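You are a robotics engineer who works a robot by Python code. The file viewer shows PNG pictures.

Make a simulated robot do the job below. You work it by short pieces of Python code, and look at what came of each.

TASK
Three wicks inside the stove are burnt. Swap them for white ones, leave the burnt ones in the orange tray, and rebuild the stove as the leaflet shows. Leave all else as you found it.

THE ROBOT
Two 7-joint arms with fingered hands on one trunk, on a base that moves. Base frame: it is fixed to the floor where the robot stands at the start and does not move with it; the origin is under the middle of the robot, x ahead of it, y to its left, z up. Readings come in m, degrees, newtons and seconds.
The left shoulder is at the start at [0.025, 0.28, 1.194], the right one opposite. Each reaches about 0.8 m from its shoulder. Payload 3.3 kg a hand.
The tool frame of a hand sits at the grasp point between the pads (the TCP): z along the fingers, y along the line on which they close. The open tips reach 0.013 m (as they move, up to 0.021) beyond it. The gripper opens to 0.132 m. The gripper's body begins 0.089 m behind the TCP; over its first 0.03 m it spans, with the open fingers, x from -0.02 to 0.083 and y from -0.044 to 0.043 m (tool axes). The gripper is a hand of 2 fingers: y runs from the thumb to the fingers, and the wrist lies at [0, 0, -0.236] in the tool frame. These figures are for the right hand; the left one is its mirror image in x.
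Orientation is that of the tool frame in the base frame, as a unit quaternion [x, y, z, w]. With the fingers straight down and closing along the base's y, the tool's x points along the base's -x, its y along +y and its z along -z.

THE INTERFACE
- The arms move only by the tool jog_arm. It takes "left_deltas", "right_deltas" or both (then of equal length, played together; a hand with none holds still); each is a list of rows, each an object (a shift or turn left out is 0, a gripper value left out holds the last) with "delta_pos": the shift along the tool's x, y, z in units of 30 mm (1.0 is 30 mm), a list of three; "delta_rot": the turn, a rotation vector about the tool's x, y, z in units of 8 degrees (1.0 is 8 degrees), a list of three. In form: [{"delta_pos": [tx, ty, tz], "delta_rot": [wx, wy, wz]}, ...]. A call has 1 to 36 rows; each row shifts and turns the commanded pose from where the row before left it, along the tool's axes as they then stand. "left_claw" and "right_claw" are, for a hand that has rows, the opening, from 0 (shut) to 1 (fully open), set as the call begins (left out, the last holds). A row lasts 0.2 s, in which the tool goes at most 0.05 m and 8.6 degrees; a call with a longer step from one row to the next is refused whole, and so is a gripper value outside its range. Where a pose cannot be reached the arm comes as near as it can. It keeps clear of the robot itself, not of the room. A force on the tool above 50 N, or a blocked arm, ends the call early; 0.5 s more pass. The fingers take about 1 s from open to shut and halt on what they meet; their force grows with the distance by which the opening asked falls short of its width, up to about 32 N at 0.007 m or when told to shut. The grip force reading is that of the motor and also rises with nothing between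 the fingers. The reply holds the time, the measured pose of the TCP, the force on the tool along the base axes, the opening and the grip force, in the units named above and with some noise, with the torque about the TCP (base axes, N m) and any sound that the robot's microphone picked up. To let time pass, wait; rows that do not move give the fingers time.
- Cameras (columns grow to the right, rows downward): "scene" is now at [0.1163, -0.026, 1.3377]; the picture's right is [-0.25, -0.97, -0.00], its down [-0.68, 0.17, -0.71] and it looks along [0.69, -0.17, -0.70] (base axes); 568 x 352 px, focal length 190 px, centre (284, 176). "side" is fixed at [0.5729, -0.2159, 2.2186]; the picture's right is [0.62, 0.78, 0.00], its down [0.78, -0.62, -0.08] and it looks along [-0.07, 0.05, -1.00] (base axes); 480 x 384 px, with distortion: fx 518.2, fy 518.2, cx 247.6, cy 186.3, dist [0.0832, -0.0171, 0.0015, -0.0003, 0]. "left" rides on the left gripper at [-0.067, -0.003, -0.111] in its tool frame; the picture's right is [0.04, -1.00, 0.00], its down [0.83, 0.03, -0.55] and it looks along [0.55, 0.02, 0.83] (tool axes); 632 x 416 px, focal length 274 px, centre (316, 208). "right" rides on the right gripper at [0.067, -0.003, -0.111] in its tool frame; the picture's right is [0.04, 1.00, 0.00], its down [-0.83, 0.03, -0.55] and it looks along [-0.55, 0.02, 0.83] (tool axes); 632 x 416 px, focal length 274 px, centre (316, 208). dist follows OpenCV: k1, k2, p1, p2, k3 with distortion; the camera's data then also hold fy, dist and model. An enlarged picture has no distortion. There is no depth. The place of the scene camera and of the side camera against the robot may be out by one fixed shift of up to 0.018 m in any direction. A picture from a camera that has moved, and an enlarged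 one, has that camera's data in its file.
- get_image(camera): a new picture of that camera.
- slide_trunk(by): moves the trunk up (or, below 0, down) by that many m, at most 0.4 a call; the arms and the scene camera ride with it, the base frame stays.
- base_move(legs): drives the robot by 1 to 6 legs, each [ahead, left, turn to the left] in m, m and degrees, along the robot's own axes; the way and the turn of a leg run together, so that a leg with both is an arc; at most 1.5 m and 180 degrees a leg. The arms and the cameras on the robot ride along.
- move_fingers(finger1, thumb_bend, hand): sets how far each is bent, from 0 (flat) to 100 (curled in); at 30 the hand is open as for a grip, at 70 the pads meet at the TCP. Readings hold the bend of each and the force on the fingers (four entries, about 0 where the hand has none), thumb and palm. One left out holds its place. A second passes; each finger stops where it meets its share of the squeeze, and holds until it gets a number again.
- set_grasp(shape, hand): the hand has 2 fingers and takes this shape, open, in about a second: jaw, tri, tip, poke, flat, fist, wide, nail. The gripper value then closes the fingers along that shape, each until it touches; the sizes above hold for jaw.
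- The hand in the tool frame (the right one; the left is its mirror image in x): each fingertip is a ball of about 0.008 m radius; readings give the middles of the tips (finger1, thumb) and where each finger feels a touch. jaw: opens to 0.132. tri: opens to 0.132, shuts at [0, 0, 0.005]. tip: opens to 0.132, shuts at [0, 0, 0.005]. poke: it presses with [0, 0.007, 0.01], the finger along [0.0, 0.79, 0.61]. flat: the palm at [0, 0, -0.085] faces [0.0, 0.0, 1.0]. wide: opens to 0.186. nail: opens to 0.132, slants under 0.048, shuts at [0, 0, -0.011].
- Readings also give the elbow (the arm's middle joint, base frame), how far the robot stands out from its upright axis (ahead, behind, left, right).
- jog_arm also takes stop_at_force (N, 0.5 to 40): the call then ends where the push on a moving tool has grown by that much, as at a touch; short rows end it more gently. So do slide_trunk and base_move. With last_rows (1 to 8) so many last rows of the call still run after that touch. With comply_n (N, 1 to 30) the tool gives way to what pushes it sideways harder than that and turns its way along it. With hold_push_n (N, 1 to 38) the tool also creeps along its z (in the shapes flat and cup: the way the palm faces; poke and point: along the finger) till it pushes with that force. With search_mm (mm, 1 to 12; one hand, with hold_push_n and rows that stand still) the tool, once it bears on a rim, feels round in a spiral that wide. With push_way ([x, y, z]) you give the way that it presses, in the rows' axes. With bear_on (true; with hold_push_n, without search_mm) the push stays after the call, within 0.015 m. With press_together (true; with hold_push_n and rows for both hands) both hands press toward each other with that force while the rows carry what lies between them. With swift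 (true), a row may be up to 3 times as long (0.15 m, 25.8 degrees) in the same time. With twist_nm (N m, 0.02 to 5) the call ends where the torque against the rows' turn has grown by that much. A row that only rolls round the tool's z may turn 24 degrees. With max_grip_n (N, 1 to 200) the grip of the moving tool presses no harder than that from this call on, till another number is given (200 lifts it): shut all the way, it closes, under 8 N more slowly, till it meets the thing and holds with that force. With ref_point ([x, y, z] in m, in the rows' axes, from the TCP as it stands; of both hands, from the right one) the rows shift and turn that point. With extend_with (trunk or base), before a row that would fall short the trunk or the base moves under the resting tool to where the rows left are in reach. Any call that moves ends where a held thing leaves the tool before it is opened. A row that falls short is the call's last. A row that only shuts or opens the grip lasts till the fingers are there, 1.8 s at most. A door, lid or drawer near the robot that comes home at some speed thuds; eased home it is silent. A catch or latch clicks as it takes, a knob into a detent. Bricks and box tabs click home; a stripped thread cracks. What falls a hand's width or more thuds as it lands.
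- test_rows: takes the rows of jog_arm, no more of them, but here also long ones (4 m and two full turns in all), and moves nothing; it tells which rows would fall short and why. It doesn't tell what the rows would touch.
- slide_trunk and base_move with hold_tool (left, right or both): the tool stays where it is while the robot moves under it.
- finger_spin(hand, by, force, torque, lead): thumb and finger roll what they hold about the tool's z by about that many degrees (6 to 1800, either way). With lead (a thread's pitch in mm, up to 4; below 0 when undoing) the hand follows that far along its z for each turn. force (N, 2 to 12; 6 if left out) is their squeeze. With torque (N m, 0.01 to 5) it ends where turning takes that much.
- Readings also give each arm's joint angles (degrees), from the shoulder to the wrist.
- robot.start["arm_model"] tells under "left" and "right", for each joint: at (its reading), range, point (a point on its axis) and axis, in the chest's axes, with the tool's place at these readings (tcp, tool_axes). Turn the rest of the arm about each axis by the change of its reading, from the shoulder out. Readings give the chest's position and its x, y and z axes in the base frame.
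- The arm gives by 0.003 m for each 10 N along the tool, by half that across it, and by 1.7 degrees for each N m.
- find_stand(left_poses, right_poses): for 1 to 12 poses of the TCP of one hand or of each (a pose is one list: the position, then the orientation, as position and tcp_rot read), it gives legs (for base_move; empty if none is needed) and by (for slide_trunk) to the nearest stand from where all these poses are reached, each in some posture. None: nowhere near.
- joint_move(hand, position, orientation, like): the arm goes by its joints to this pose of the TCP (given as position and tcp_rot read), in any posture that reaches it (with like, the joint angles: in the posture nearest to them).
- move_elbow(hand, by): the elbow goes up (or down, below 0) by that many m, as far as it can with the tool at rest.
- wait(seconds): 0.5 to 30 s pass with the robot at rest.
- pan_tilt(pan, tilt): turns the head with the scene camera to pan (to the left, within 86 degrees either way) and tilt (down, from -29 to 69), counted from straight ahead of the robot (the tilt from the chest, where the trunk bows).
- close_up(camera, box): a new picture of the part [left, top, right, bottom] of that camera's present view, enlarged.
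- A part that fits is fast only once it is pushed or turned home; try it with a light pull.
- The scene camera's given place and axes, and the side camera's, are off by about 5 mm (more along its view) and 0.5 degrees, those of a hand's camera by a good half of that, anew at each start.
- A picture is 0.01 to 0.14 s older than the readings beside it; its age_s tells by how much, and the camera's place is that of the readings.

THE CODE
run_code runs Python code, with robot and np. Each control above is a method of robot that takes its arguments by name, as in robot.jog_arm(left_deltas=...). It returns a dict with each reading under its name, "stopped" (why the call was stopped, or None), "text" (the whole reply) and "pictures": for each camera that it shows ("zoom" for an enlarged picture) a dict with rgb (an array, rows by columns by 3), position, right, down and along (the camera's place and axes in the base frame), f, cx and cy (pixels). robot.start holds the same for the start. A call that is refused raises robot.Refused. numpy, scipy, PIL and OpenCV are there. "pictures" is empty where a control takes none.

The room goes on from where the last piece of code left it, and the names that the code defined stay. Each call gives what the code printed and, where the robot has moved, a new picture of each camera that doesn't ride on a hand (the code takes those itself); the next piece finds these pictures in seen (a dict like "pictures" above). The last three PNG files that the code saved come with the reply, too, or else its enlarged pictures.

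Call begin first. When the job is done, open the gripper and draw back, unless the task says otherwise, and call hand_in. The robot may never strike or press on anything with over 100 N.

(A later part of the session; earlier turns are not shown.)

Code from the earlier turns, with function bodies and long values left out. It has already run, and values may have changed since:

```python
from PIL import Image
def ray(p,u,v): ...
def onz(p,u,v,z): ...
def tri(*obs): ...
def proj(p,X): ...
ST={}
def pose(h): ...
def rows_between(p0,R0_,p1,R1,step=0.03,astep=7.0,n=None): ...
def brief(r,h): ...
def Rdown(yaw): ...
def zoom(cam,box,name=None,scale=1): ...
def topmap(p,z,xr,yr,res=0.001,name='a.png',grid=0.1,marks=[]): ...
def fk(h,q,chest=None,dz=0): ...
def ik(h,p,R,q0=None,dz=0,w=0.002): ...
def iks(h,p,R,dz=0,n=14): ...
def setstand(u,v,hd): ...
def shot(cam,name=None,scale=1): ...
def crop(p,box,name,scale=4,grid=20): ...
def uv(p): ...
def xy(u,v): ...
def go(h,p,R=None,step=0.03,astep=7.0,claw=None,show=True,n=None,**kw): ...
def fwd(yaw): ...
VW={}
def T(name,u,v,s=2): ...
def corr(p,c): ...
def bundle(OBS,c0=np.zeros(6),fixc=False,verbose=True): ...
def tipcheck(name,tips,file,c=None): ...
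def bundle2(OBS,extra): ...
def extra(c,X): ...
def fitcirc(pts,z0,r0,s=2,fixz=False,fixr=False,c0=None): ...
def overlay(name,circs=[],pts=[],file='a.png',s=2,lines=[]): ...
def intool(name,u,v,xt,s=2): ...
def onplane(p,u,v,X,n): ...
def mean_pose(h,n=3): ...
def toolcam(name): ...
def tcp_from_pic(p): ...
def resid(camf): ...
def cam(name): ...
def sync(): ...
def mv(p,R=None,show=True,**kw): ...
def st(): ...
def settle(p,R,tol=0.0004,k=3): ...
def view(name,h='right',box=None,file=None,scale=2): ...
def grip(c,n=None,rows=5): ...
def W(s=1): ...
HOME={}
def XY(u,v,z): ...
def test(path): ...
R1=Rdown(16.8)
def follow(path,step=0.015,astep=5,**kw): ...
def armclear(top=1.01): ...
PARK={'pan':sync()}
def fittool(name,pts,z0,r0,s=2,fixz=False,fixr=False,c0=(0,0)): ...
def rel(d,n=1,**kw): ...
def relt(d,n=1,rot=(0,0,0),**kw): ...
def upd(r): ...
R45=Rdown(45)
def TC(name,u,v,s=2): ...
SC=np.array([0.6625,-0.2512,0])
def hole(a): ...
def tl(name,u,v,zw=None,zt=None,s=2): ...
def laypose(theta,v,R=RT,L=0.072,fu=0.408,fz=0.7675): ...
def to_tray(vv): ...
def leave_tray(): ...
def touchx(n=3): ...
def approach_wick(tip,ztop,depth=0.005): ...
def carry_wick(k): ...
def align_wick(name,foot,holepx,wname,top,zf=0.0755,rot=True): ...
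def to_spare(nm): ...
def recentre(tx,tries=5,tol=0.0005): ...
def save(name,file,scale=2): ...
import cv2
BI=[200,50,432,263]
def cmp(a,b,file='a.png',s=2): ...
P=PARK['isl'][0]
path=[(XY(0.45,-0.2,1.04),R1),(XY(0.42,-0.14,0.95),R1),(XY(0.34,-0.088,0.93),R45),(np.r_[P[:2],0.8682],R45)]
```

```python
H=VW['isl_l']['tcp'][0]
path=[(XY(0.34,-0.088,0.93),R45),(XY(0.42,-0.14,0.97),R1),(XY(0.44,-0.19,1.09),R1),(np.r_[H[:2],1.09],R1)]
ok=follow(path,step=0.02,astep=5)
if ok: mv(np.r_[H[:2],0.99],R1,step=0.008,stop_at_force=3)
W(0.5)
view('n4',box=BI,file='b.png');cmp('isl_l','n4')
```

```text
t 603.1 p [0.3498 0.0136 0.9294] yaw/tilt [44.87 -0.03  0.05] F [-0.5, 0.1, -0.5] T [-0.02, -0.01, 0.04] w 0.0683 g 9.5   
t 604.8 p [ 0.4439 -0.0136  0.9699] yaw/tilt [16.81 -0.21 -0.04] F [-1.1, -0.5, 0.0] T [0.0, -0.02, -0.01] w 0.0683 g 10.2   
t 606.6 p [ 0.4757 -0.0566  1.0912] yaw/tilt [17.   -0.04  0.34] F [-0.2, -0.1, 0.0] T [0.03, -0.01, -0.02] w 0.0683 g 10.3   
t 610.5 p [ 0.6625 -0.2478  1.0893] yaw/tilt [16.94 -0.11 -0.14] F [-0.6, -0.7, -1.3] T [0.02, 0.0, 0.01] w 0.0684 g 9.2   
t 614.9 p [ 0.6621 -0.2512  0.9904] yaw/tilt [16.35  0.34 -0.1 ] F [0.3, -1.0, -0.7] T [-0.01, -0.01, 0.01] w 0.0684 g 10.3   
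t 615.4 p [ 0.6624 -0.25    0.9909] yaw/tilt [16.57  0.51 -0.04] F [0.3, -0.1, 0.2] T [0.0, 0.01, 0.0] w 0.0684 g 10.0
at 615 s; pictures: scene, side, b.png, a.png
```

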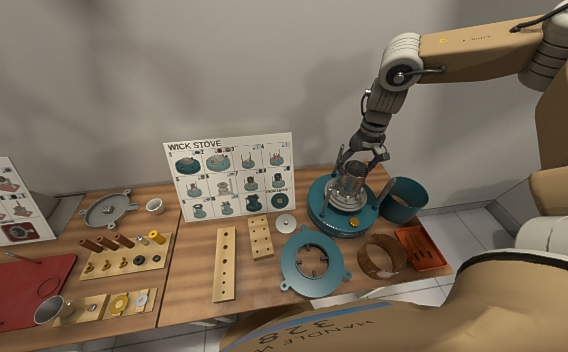

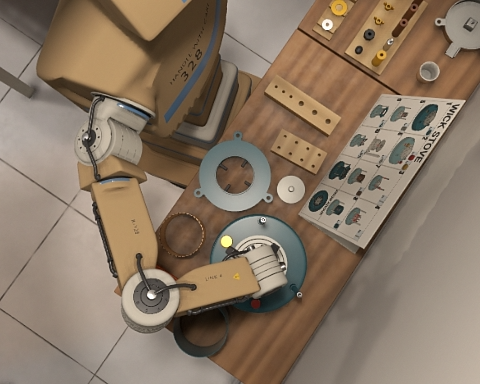

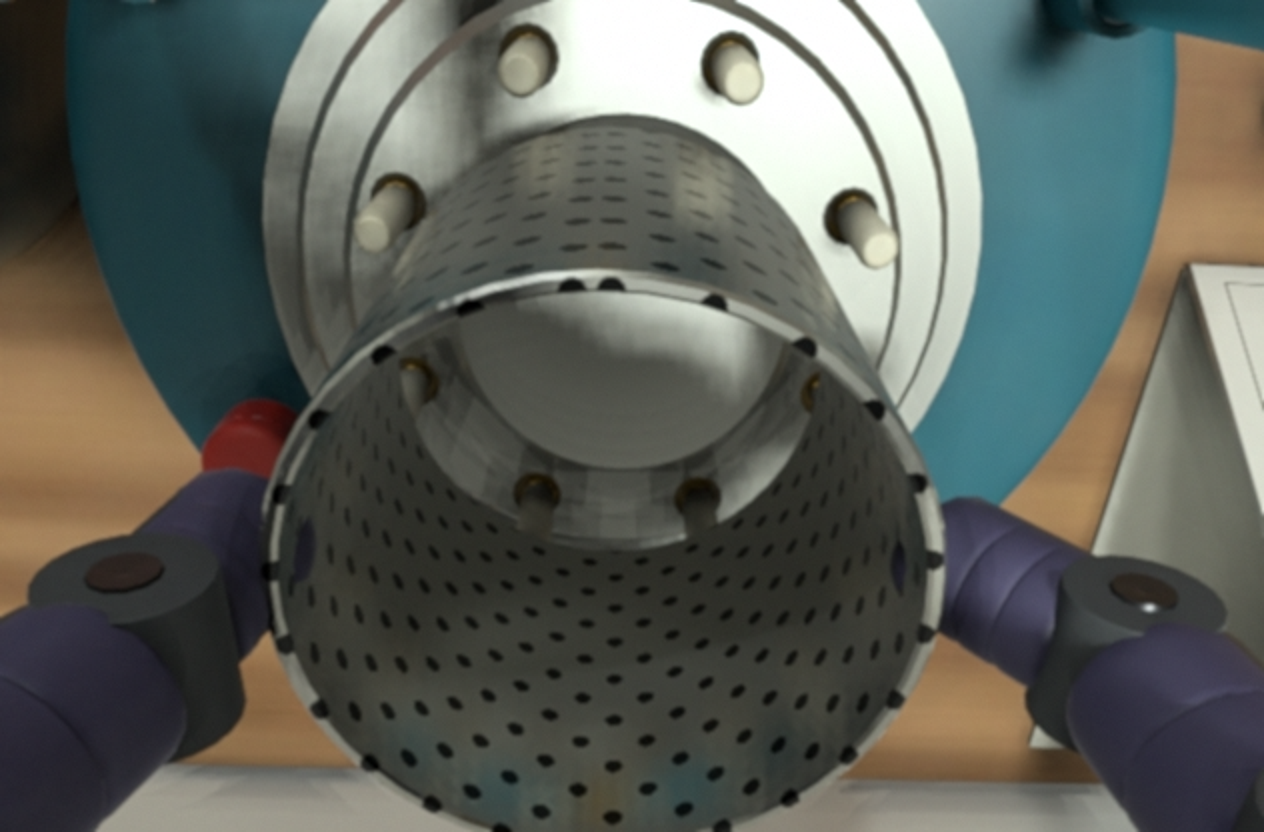

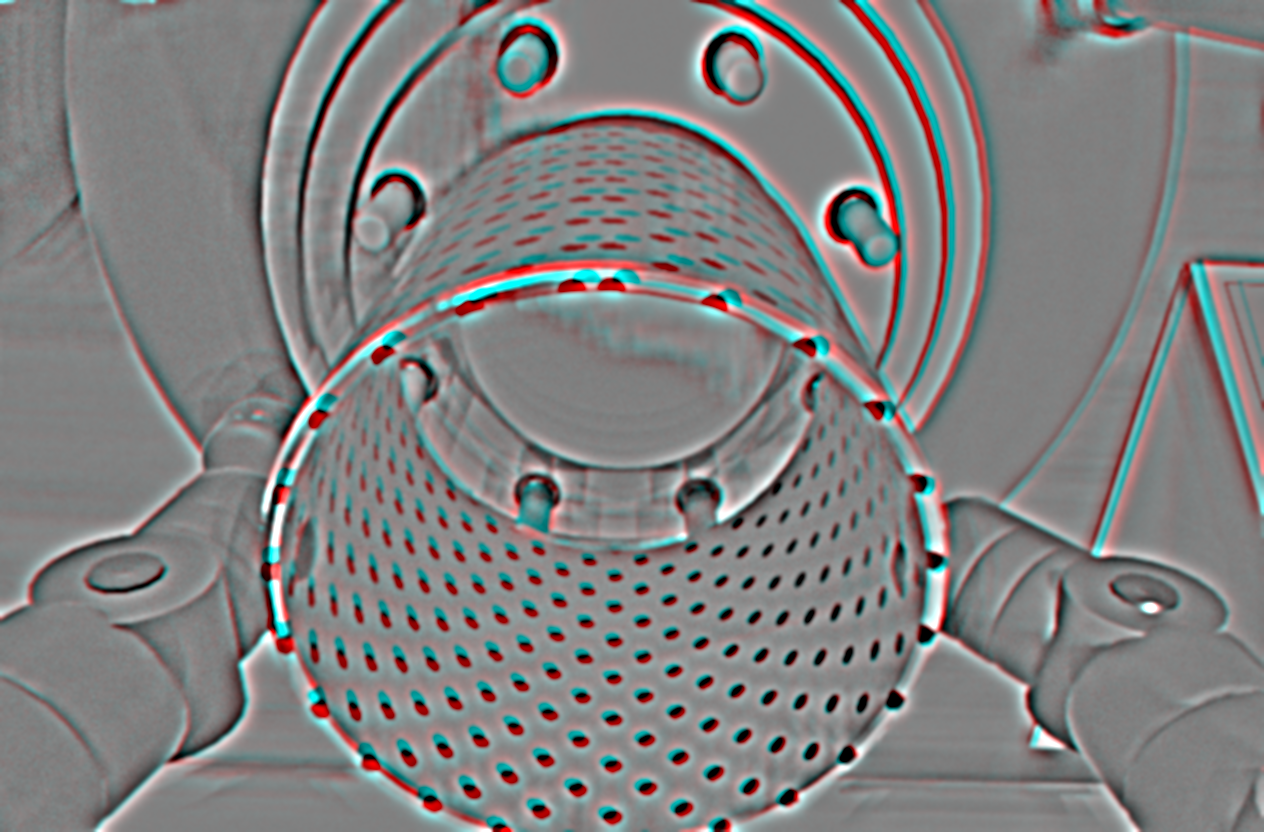

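```python
t,R=sync();dy=R.apply([0.0005,0.0009,0]);dy[2]=0
r=rel(dy+[0,0,-0.024],8,stop_at_force=2.5)
view('n5',box=BI,file='b.png')
if not r['stopped']:
    r=rel([0,0,-0.018],12,stop_at_force=3)
W(0.5)
view('n6',box=BI,file='c.png');cmp('isl_g','n6')
```

```text
t 617.4 p [ 0.6614 -0.2502  0.966 ] yaw/tilt [16.42  0.53 -0.03] F [-0.6, 0.7, -1.6] T [-0.02, -0.02, 0.03] w 0.0684 g 9.8   
t 620.3 p [ 0.6631 -0.2493  0.9532] yaw/tilt [16.42  0.44 -0.03] F [0.8, 0.3, 0.6] T [-0.01, 0.03, 0.03] w 0.0683 g 10.0 STOP stopped in row 12 (right hand): the force on the tool changed by as much as was asked; the commanded pose now lies on the row's line, as far along as the tool got  
t 620.8 p [ 0.663  -0.2493  0.9532] yaw/tilt [16.41  0.43 -0.03] F [0.0, 0.0, -0.5] T [0.02, 0.01, -0.01] w 0.0683 g 9.5
at 621 s; pictures: scene, side, b.png, c.png, a.png
```

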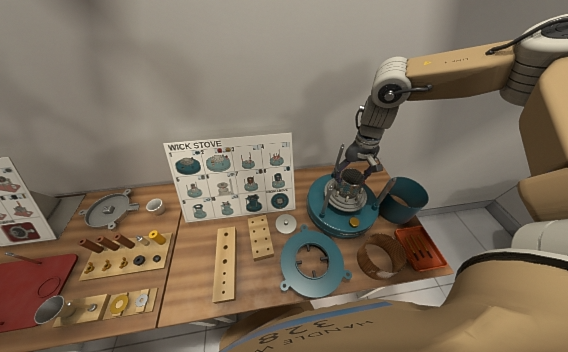

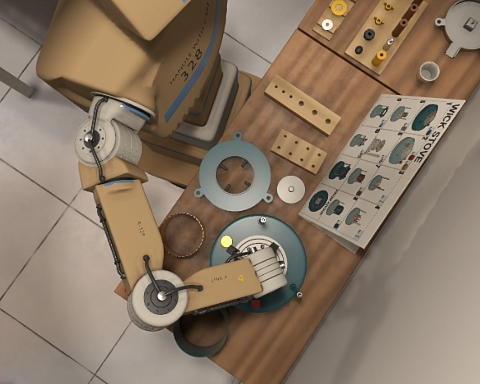

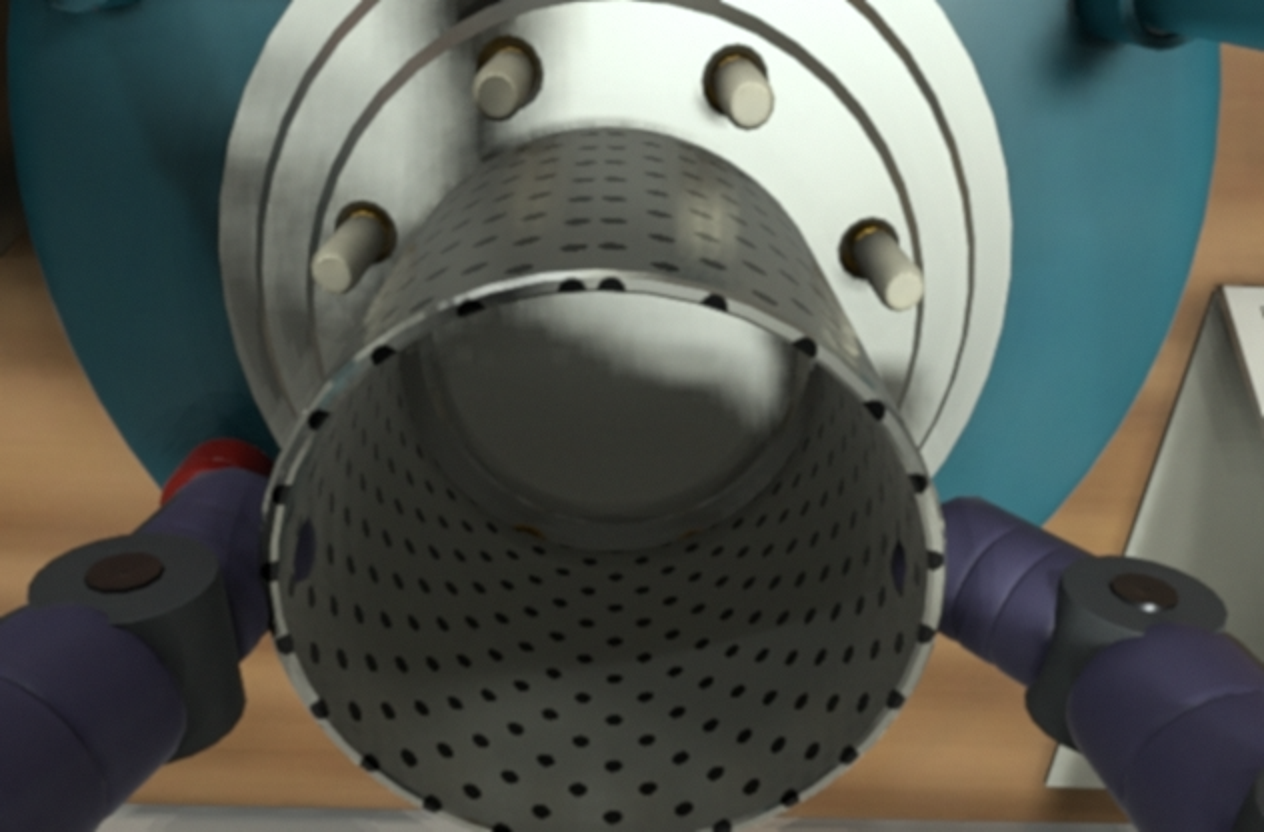

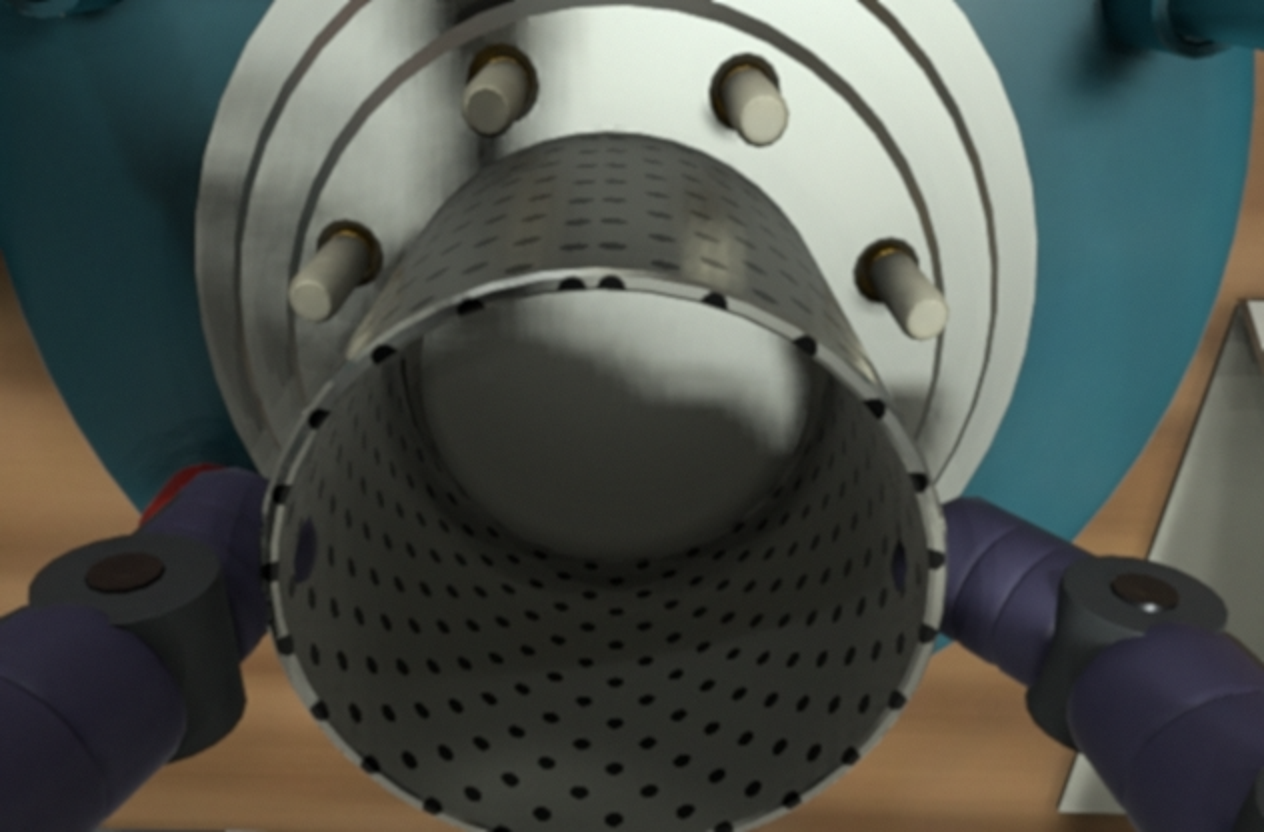

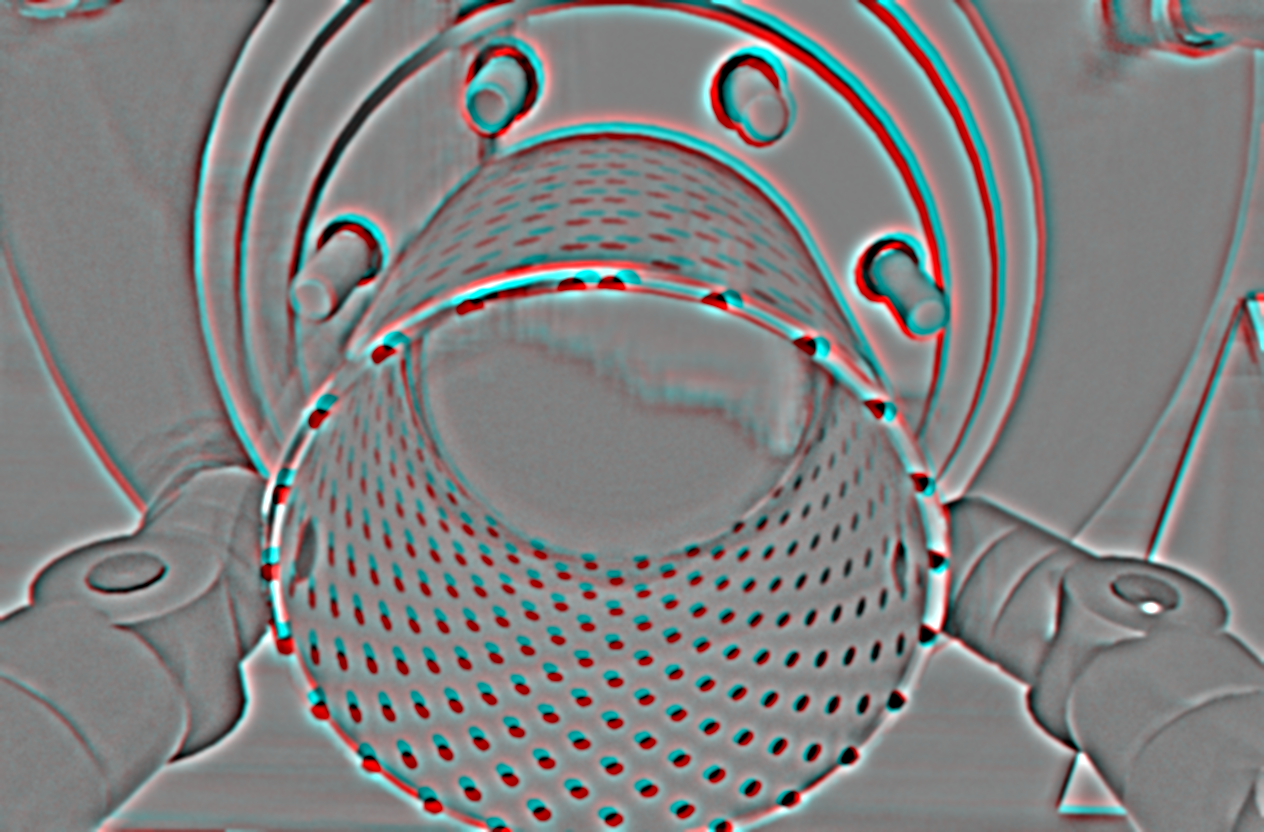

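```python
grip(0.75,None,5)
rel([0,0,0.038],5,stop_at_force=4)
view('n7',box=[170,60,462,253]);
mv(np.r_[SC[:2],1.05],R1)
view('n8',box=[220,40,412,200],file='a.png')
P=PARK['disc'][0]
mv(np.r_[P[:2],1.05],R1,claw=0.27)
mv(np.r_[P[:2],0.87],R1,step=0.02)
mv(np.r_[P[:2],0.8143],R1,step=0.01);W(0.5)
BD=[200,90,432,243]
view('d0',box=BD,file='b.png');print(VW['d0']['f'],VW['d0']['cy'])
save('disc_p','c.png')
```

```text
t 622.9 p [ 0.663  -0.2494  0.9532] yaw/tilt [16.42  0.43 -0.06] F [-0.7, -0.7, -0.2] T [0.01, 0.01, 0.0] w 0.1008 g 0.0   
[[0.0003, 0.0573, 0.0059], [0.0008, -0.0583, 0.0054]] [0.0, 0.0, 0.0, 0.1, 0.0, 0.0]
t 624.9 p [ 0.6631 -0.2485  0.9906] yaw/tilt [16.41  0.46  0.  ] F [-1.2, -1.0, -1.1] T [0.0, 0.02, -0.03] w 0.1008 g 0.0   
t 625.8 p [ 0.6613 -0.251   1.0496] yaw/tilt [16.91 -0.23  0.14] F [0.0, 0.2, 0.0] T [0.0, 0.04, 0.0] w 0.1008 g 0.1   
t 628.3 p [ 0.562  -0.0499  1.0495] yaw/tilt [16.93 -0.01 -0.09] F [0.2, 0.4, 0.2] T [-0.02, 0.0, 0.0] w 0.036 g 0.0   
t 630.6 p [ 0.5608 -0.0494  0.8696] yaw/tilt [17.06 -0.05 -0.02] F [-0.6, 0.0, 0.3] T [0.0, -0.03, -0.03] w 0.036 g 0.0   
t 632.2 p [ 0.5621 -0.0471  0.8164] yaw/tilt [16.53  0.1  -0.16] F [0.3, 0.4, -0.3] T [0.05, -0.01, -0.02] w 0.036 g 0.0   
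t 632.7 p [ 0.5625 -0.0474  0.8166] yaw/tilt [16.52  0.05 -0.14] F [-0.5, 1.2, -0.7] T [0.0, 0.02, 0.02] w 0.036 g 0.2   
744.7 320.8
at 633 s; pictures: scene, side, a.png, b.png, c.png
```

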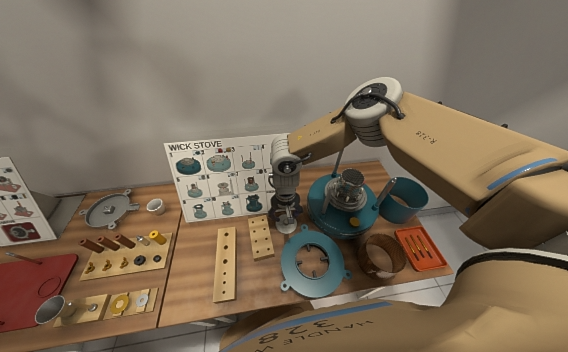

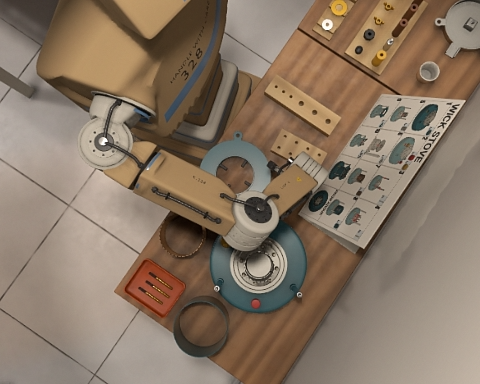

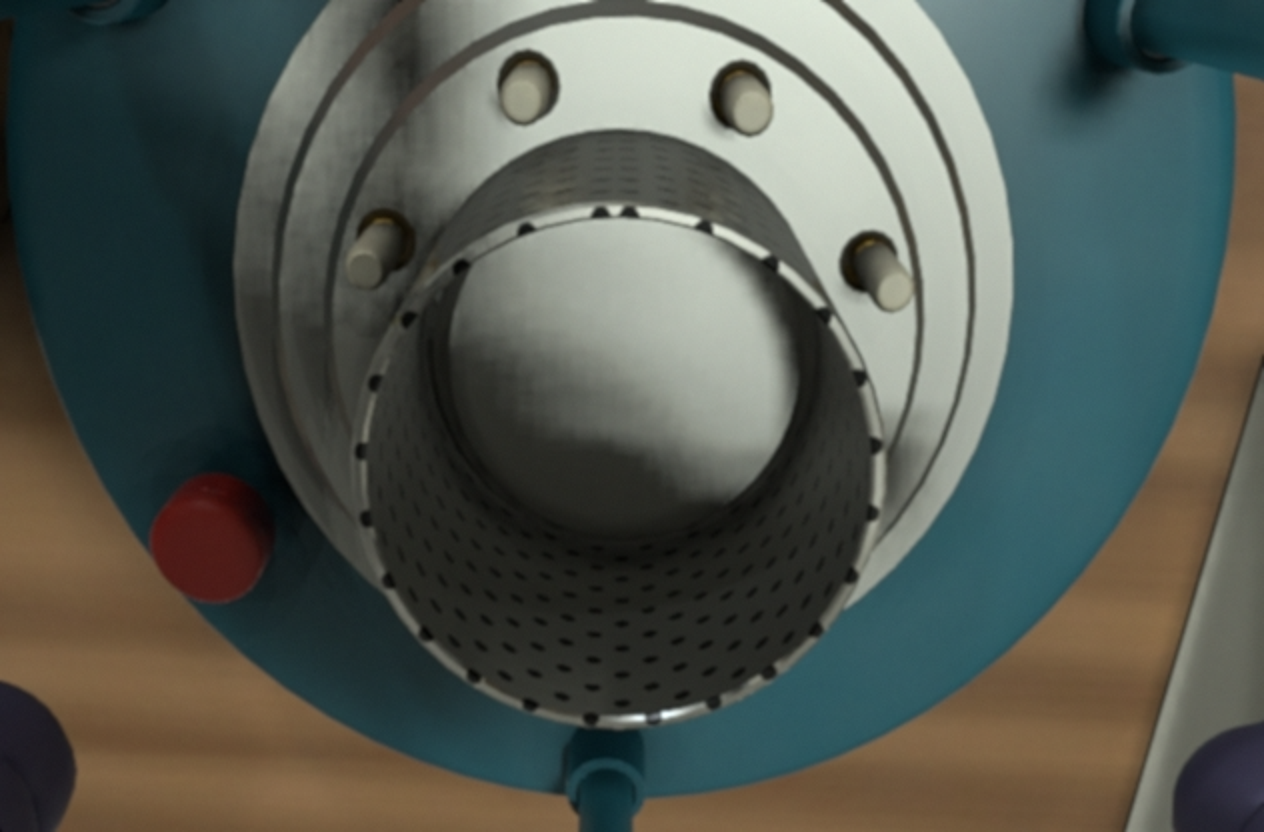

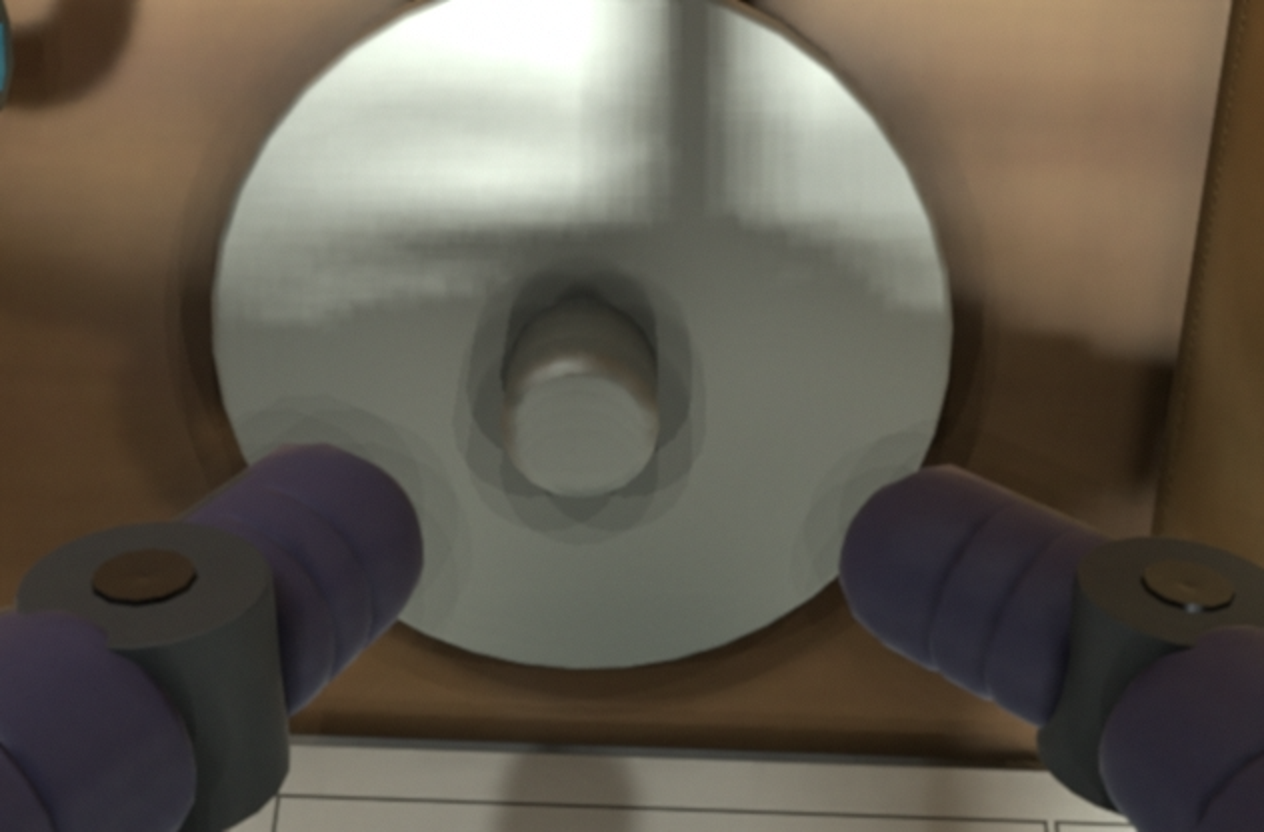

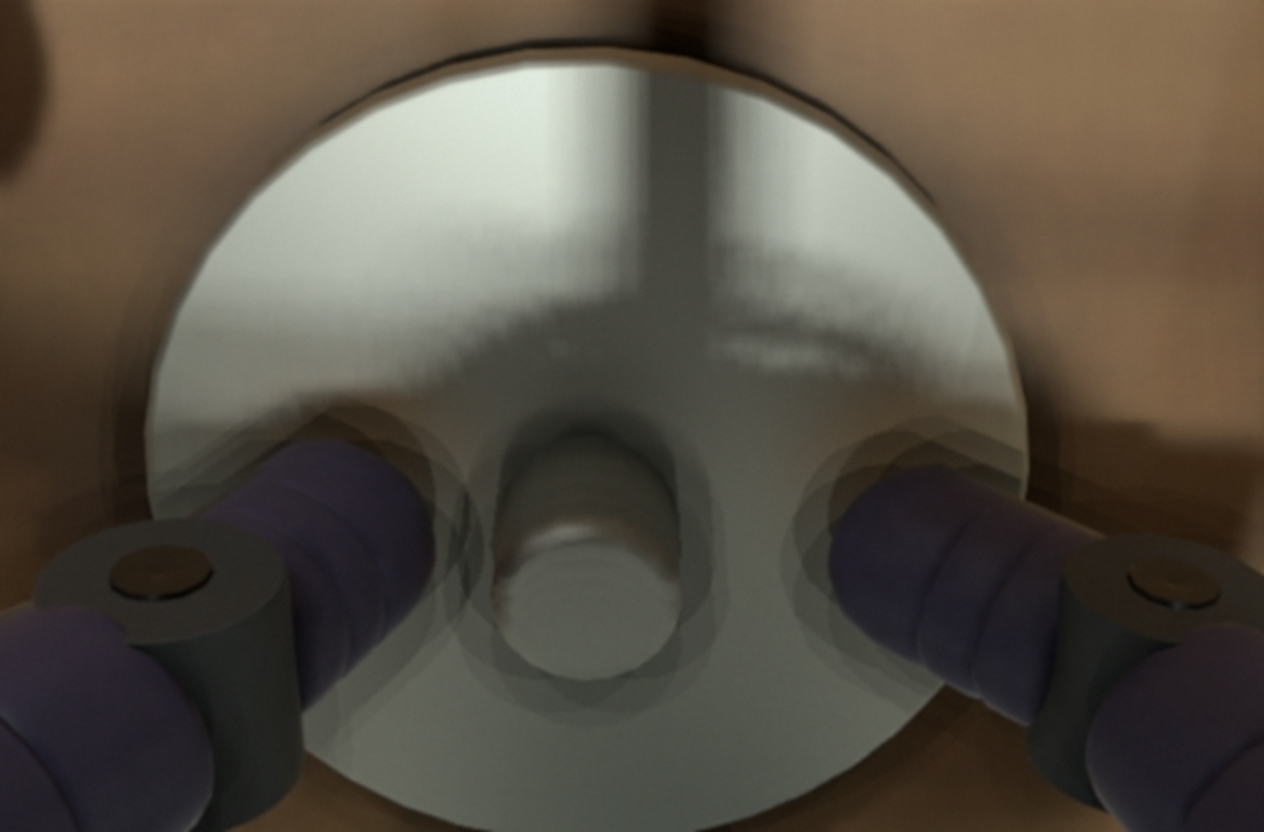

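```python
pts=[(214,300),(240,200),(330,68),(860,105),(930,220),(951,320),(930,440),(800,598),(590,668),(420,630),(235,420)]
c=fittool('d0',pts,0.044,0.0395,fixr=True)
c2=fittool('disc_p',[(147,440),(200,262),(330,138),(590,62),(830,125),(970,270),(1026,440),(850,765),(330,768)],0.013,0.0395,fixr=True)
r=relt([c[0]-0.0002,c[1]-0.0003,0.012],4,stop_at_force=3);W(0.5)
view('d1',box=BD,file='a.png')
```

```text
tool c [-0.0012 -0.0043  0.0466] r 0.0395 rms mm 0.25 world [ 0.5649 -0.0513  0.77  ]
tool c [-0.0018 -0.0031  0.0146] r 0.0395 rms mm 0.22 world [ 0.5642 -0.0505  0.7695]
t 633.8 p [ 0.5638 -0.0515  0.8034] yaw/tilt [16.48  0.05 -0.05] F [0.8, 0.4, -0.5] T [0.0, -0.02, 0.01] w 0.036 g 0.0   
t 634.3 p [ 0.5638 -0.0516  0.8035] yaw/tilt [16.48  0.04 -0.05] F [-0.6, 0.5, 0.0] T [-0.02, 0.02, 0.01] w 0.036 g 0.1
at 634 s; pictures: scene, side, a.png
```

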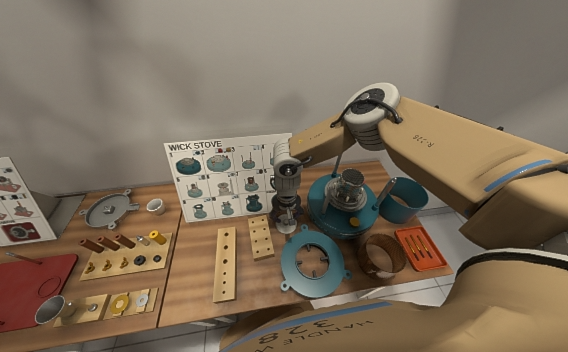

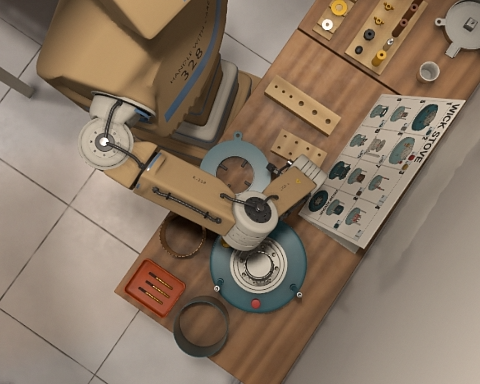

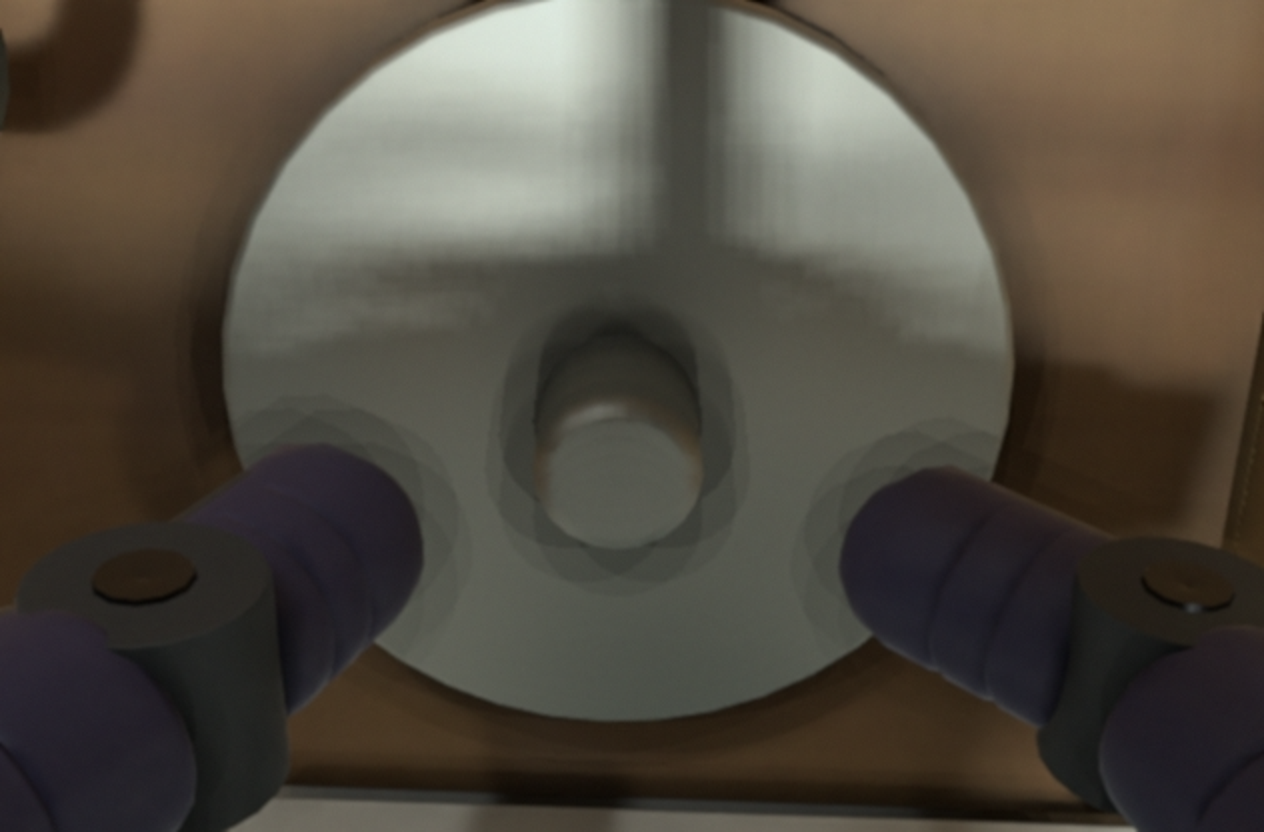

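```python
pts=[(224,360),(255,215),(370,78),(880,88),(990,245),(1012,370),(995,470),(850,650),(620,720),(400,660),(240,460)]
c=fittool('d1',pts,0.034,0.0395,fixr=True)
r=relt([c[0],c[1]-0.0002,c[2]-0.0165],6,stop_at_force=2.5);W(0.5)
view('d2',box=BD,file='a.png');save('di1','b.png')
```

```text
tool c [-0.0002 -0.0005  0.0341] r 0.0395 rms mm 0.19 world [ 0.5642 -0.052   0.7694]
t 636.0 p [ 0.5655 -0.0515  0.7857] yaw/tilt [16.57  0.09  0.  ] F [0.0, -0.3, -0.5] T [-0.02, -0.02, 0.01] w 0.036 g 0.0   
t 636.5 p [ 0.5655 -0.0516  0.7857] yaw/tilt [16.56  0.07 -0.  ] F [-0.2, 0.1, -0.9] T [0.01, -0.03, -0.01] w 0.036 g 0.1
at 637 s; pictures: scene, side, a.png, b.png
```

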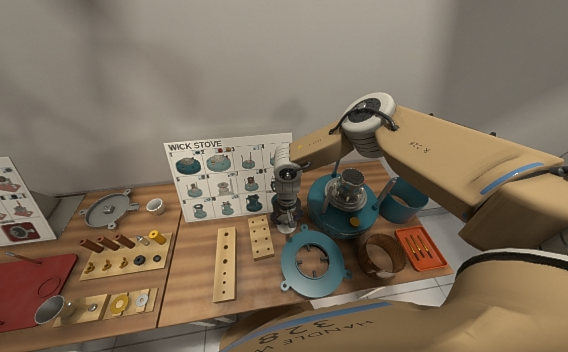

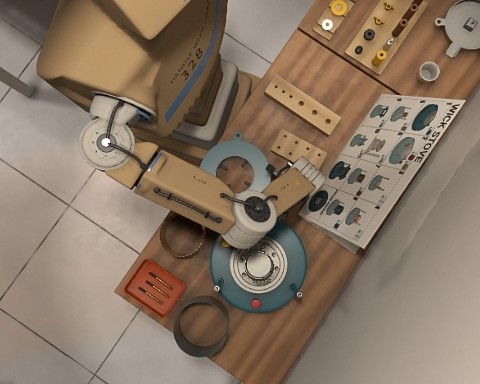

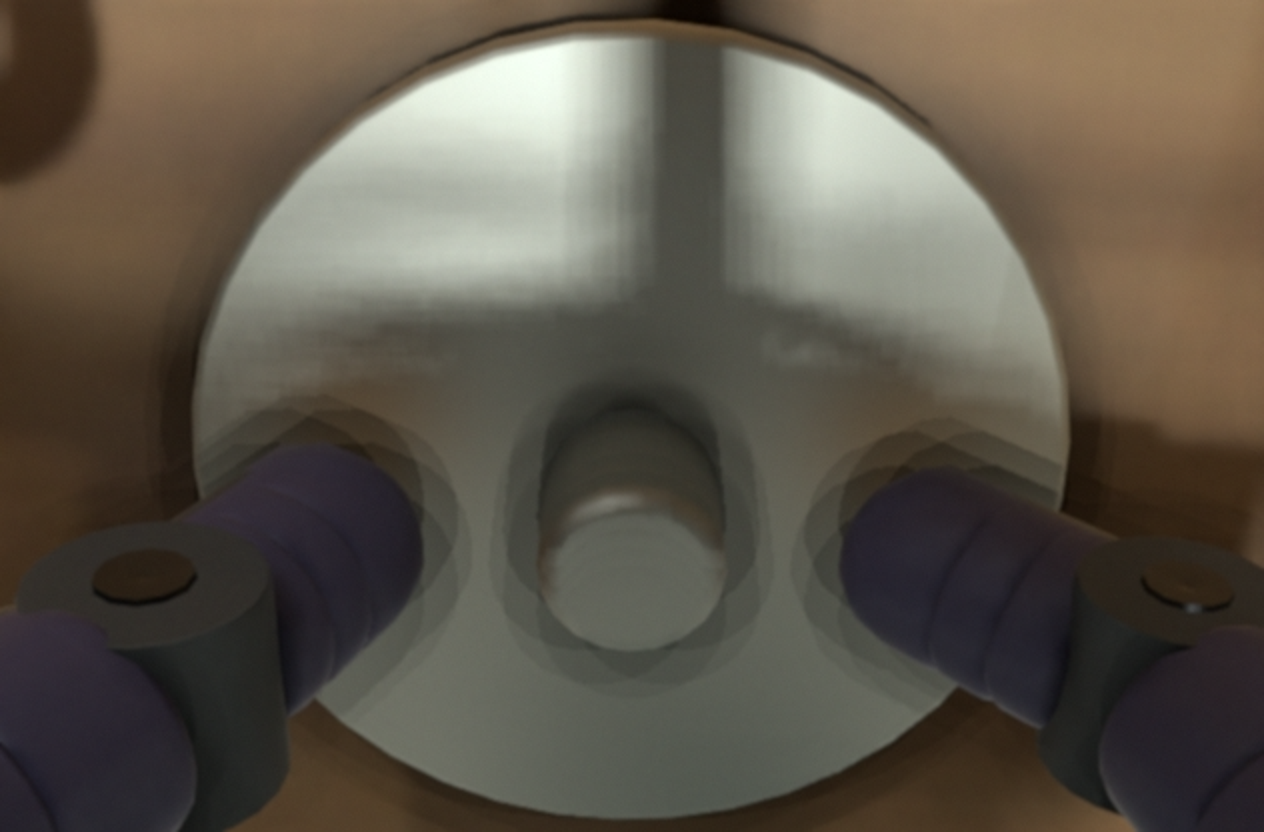

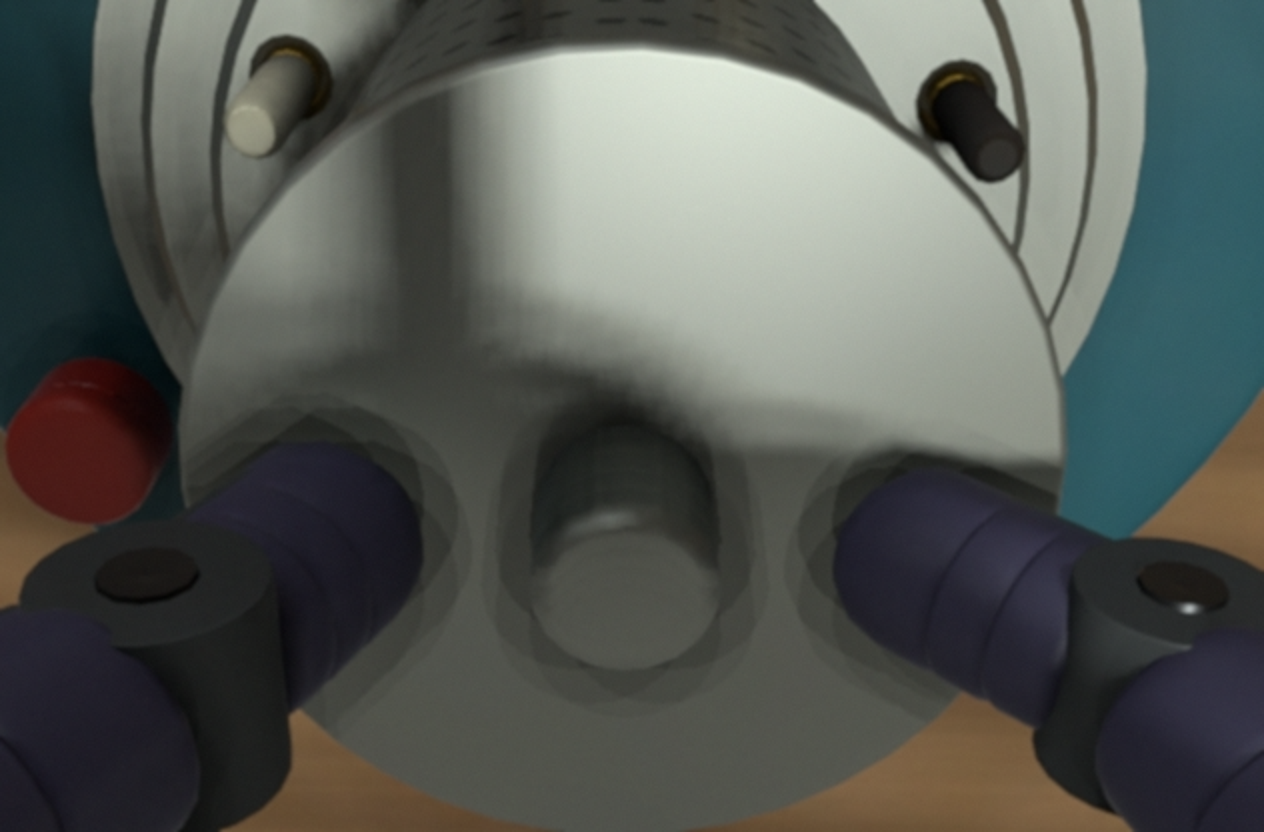

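```python
c=fittool('d2',[(193,420),(258,230),(410,88),(620,35),(860,92),(1010,245),(1068,420),(900,735),(630,819),(370,740)],0.016,0.0395,fixr=True)
grip(0,10,5);tx=touchx()
view('d3',box=BD,file='a.png')
if abs(tx)<0.0012:
    r=rel([0,0,0.03],6,stop_at_force=4);W(0.5)
    view('d4',box=BD,file='b.png');print(ST.get('right_touch'))
```

```text
tool c [-0.0002  0.0007  0.0167] r 0.0395 rms mm 0.19 world [ 0.5655 -0.0509  0.7689]
t 638.9 p [ 0.5655 -0.0516  0.7856] yaw/tilt [16.56  0.07 -0.  ] F [0.0, -0.2, 0.6] T [0.01, 0.02, -0.01] w 0.0129 g 10.0   
[[0.0, 0.0129, 0.0045], [-0.0005, -0.0144, 0.0036]] [8.4, 0.0, 0.0, 0.0, 8.3, 0.0]
touch mean [ 0.0001  0.007   0.0047  0.0002 -0.008   0.0038] x [0.     0.     0.0001 0.0006 0.0002 0.    ] w 0.0129 g 9.6
t 642.0 p [ 0.5645 -0.051   0.8159] yaw/tilt [16.42 -0.01 -0.04] F [-0.6, -0.4, 0.0] T [0.0, 0.02, -0.02] w 0.0136 g 9.6   
t 642.5 p [ 0.5645 -0.0512  0.8156] yaw/tilt [16.46  0.05 -0.1 ] F [-0.5, -0.8, -1.0] T [-0.03, -0.05, 0.01] w 0.0136 g 9.7   
[[0.0006, 0.0071, 0.0055], [-0.0005, -0.0074, 0.0039]]
at 643 s; pictures: scene, side, a.png, b.png
```

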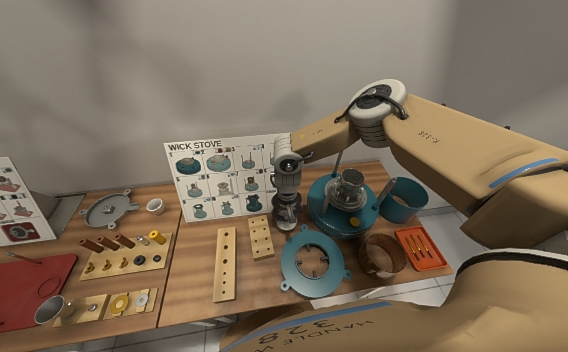

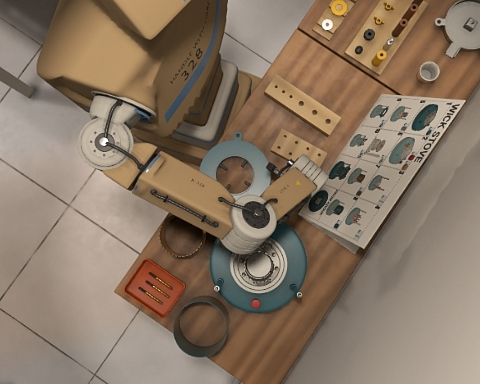

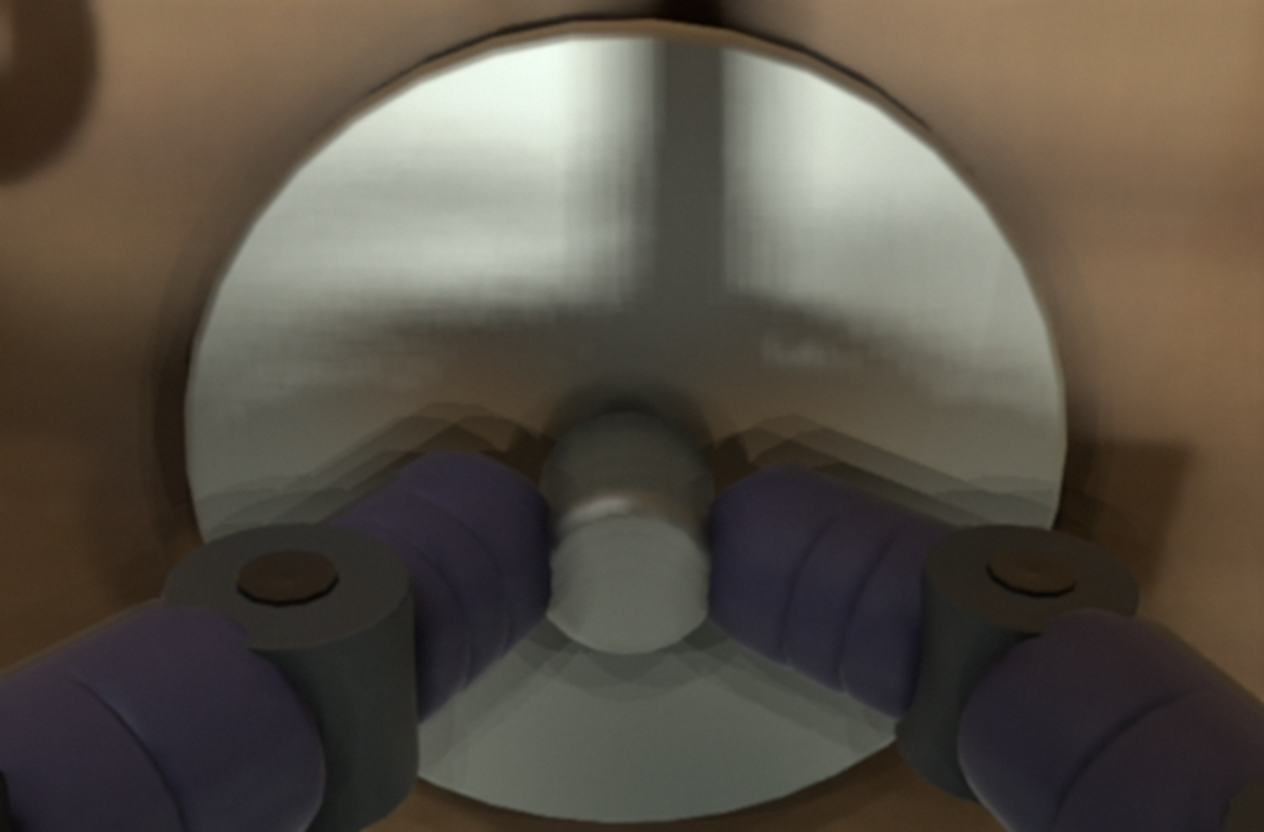

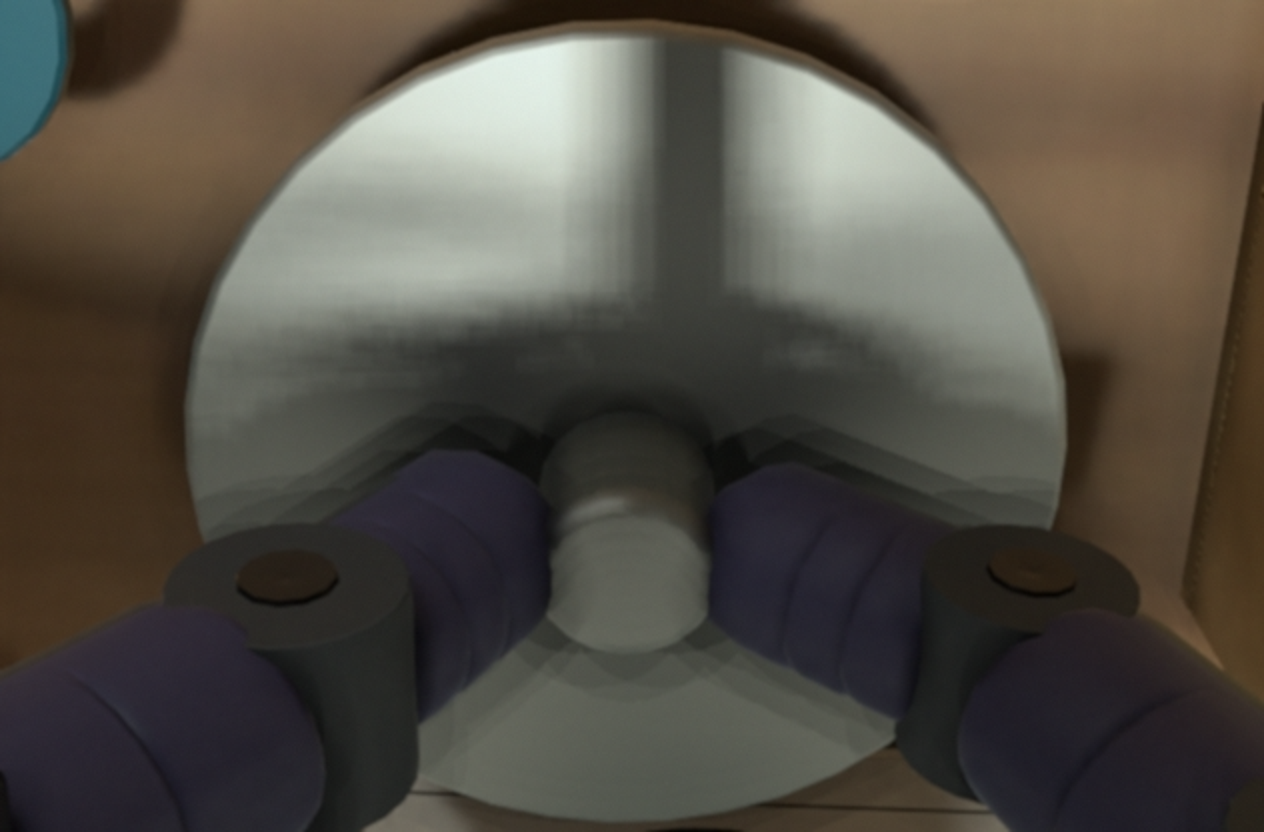

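```python
t,R=sync();H=HOME['disc'][0]
ok=follow([(np.r_[t[:2],1.06],R1),(np.r_[H[:2],1.06],R1)],step=0.02)
mv(np.r_[H[:2],1.008],R1,step=0.008,stop_at_force=3);W(0.5)
view('d5',box=BI,file='a.png');view('d5f');cmp('disc_l','d5f','b.png')
```

```text
t 645.6 p [ 0.5648 -0.0513  1.0606] yaw/tilt [16.97 -0.04 -0.01] F [0.2, -0.5, -0.3] T [0.03, 0.0, 0.01] w 0.0136 g 10.0   
t 649.1 p [ 0.6622 -0.2499  1.0594] yaw/tilt [17.03 -0.05  0.04] F [0.5, 0.4, -0.8] T [-0.04, 0.01, 0.01] w 0.013 g 9.5   
t 651.6 p [ 0.6633 -0.2518  1.0085] yaw/tilt [16.92 -0.06 -0.02] F [0.7, -0.6, 0.4] T [-0.01, 0.02, -0.02] w 0.013 g 10.0   
t 652.1 p [ 0.6633 -0.2519  1.0085] yaw/tilt [16.91 -0.06 -0.01] F [-0.1, 0.5, -0.2] T [0.0, 0.0, 0.01] w 0.013 g 9.4
at 652 s; pictures: scene, side, a.png, b.png
```

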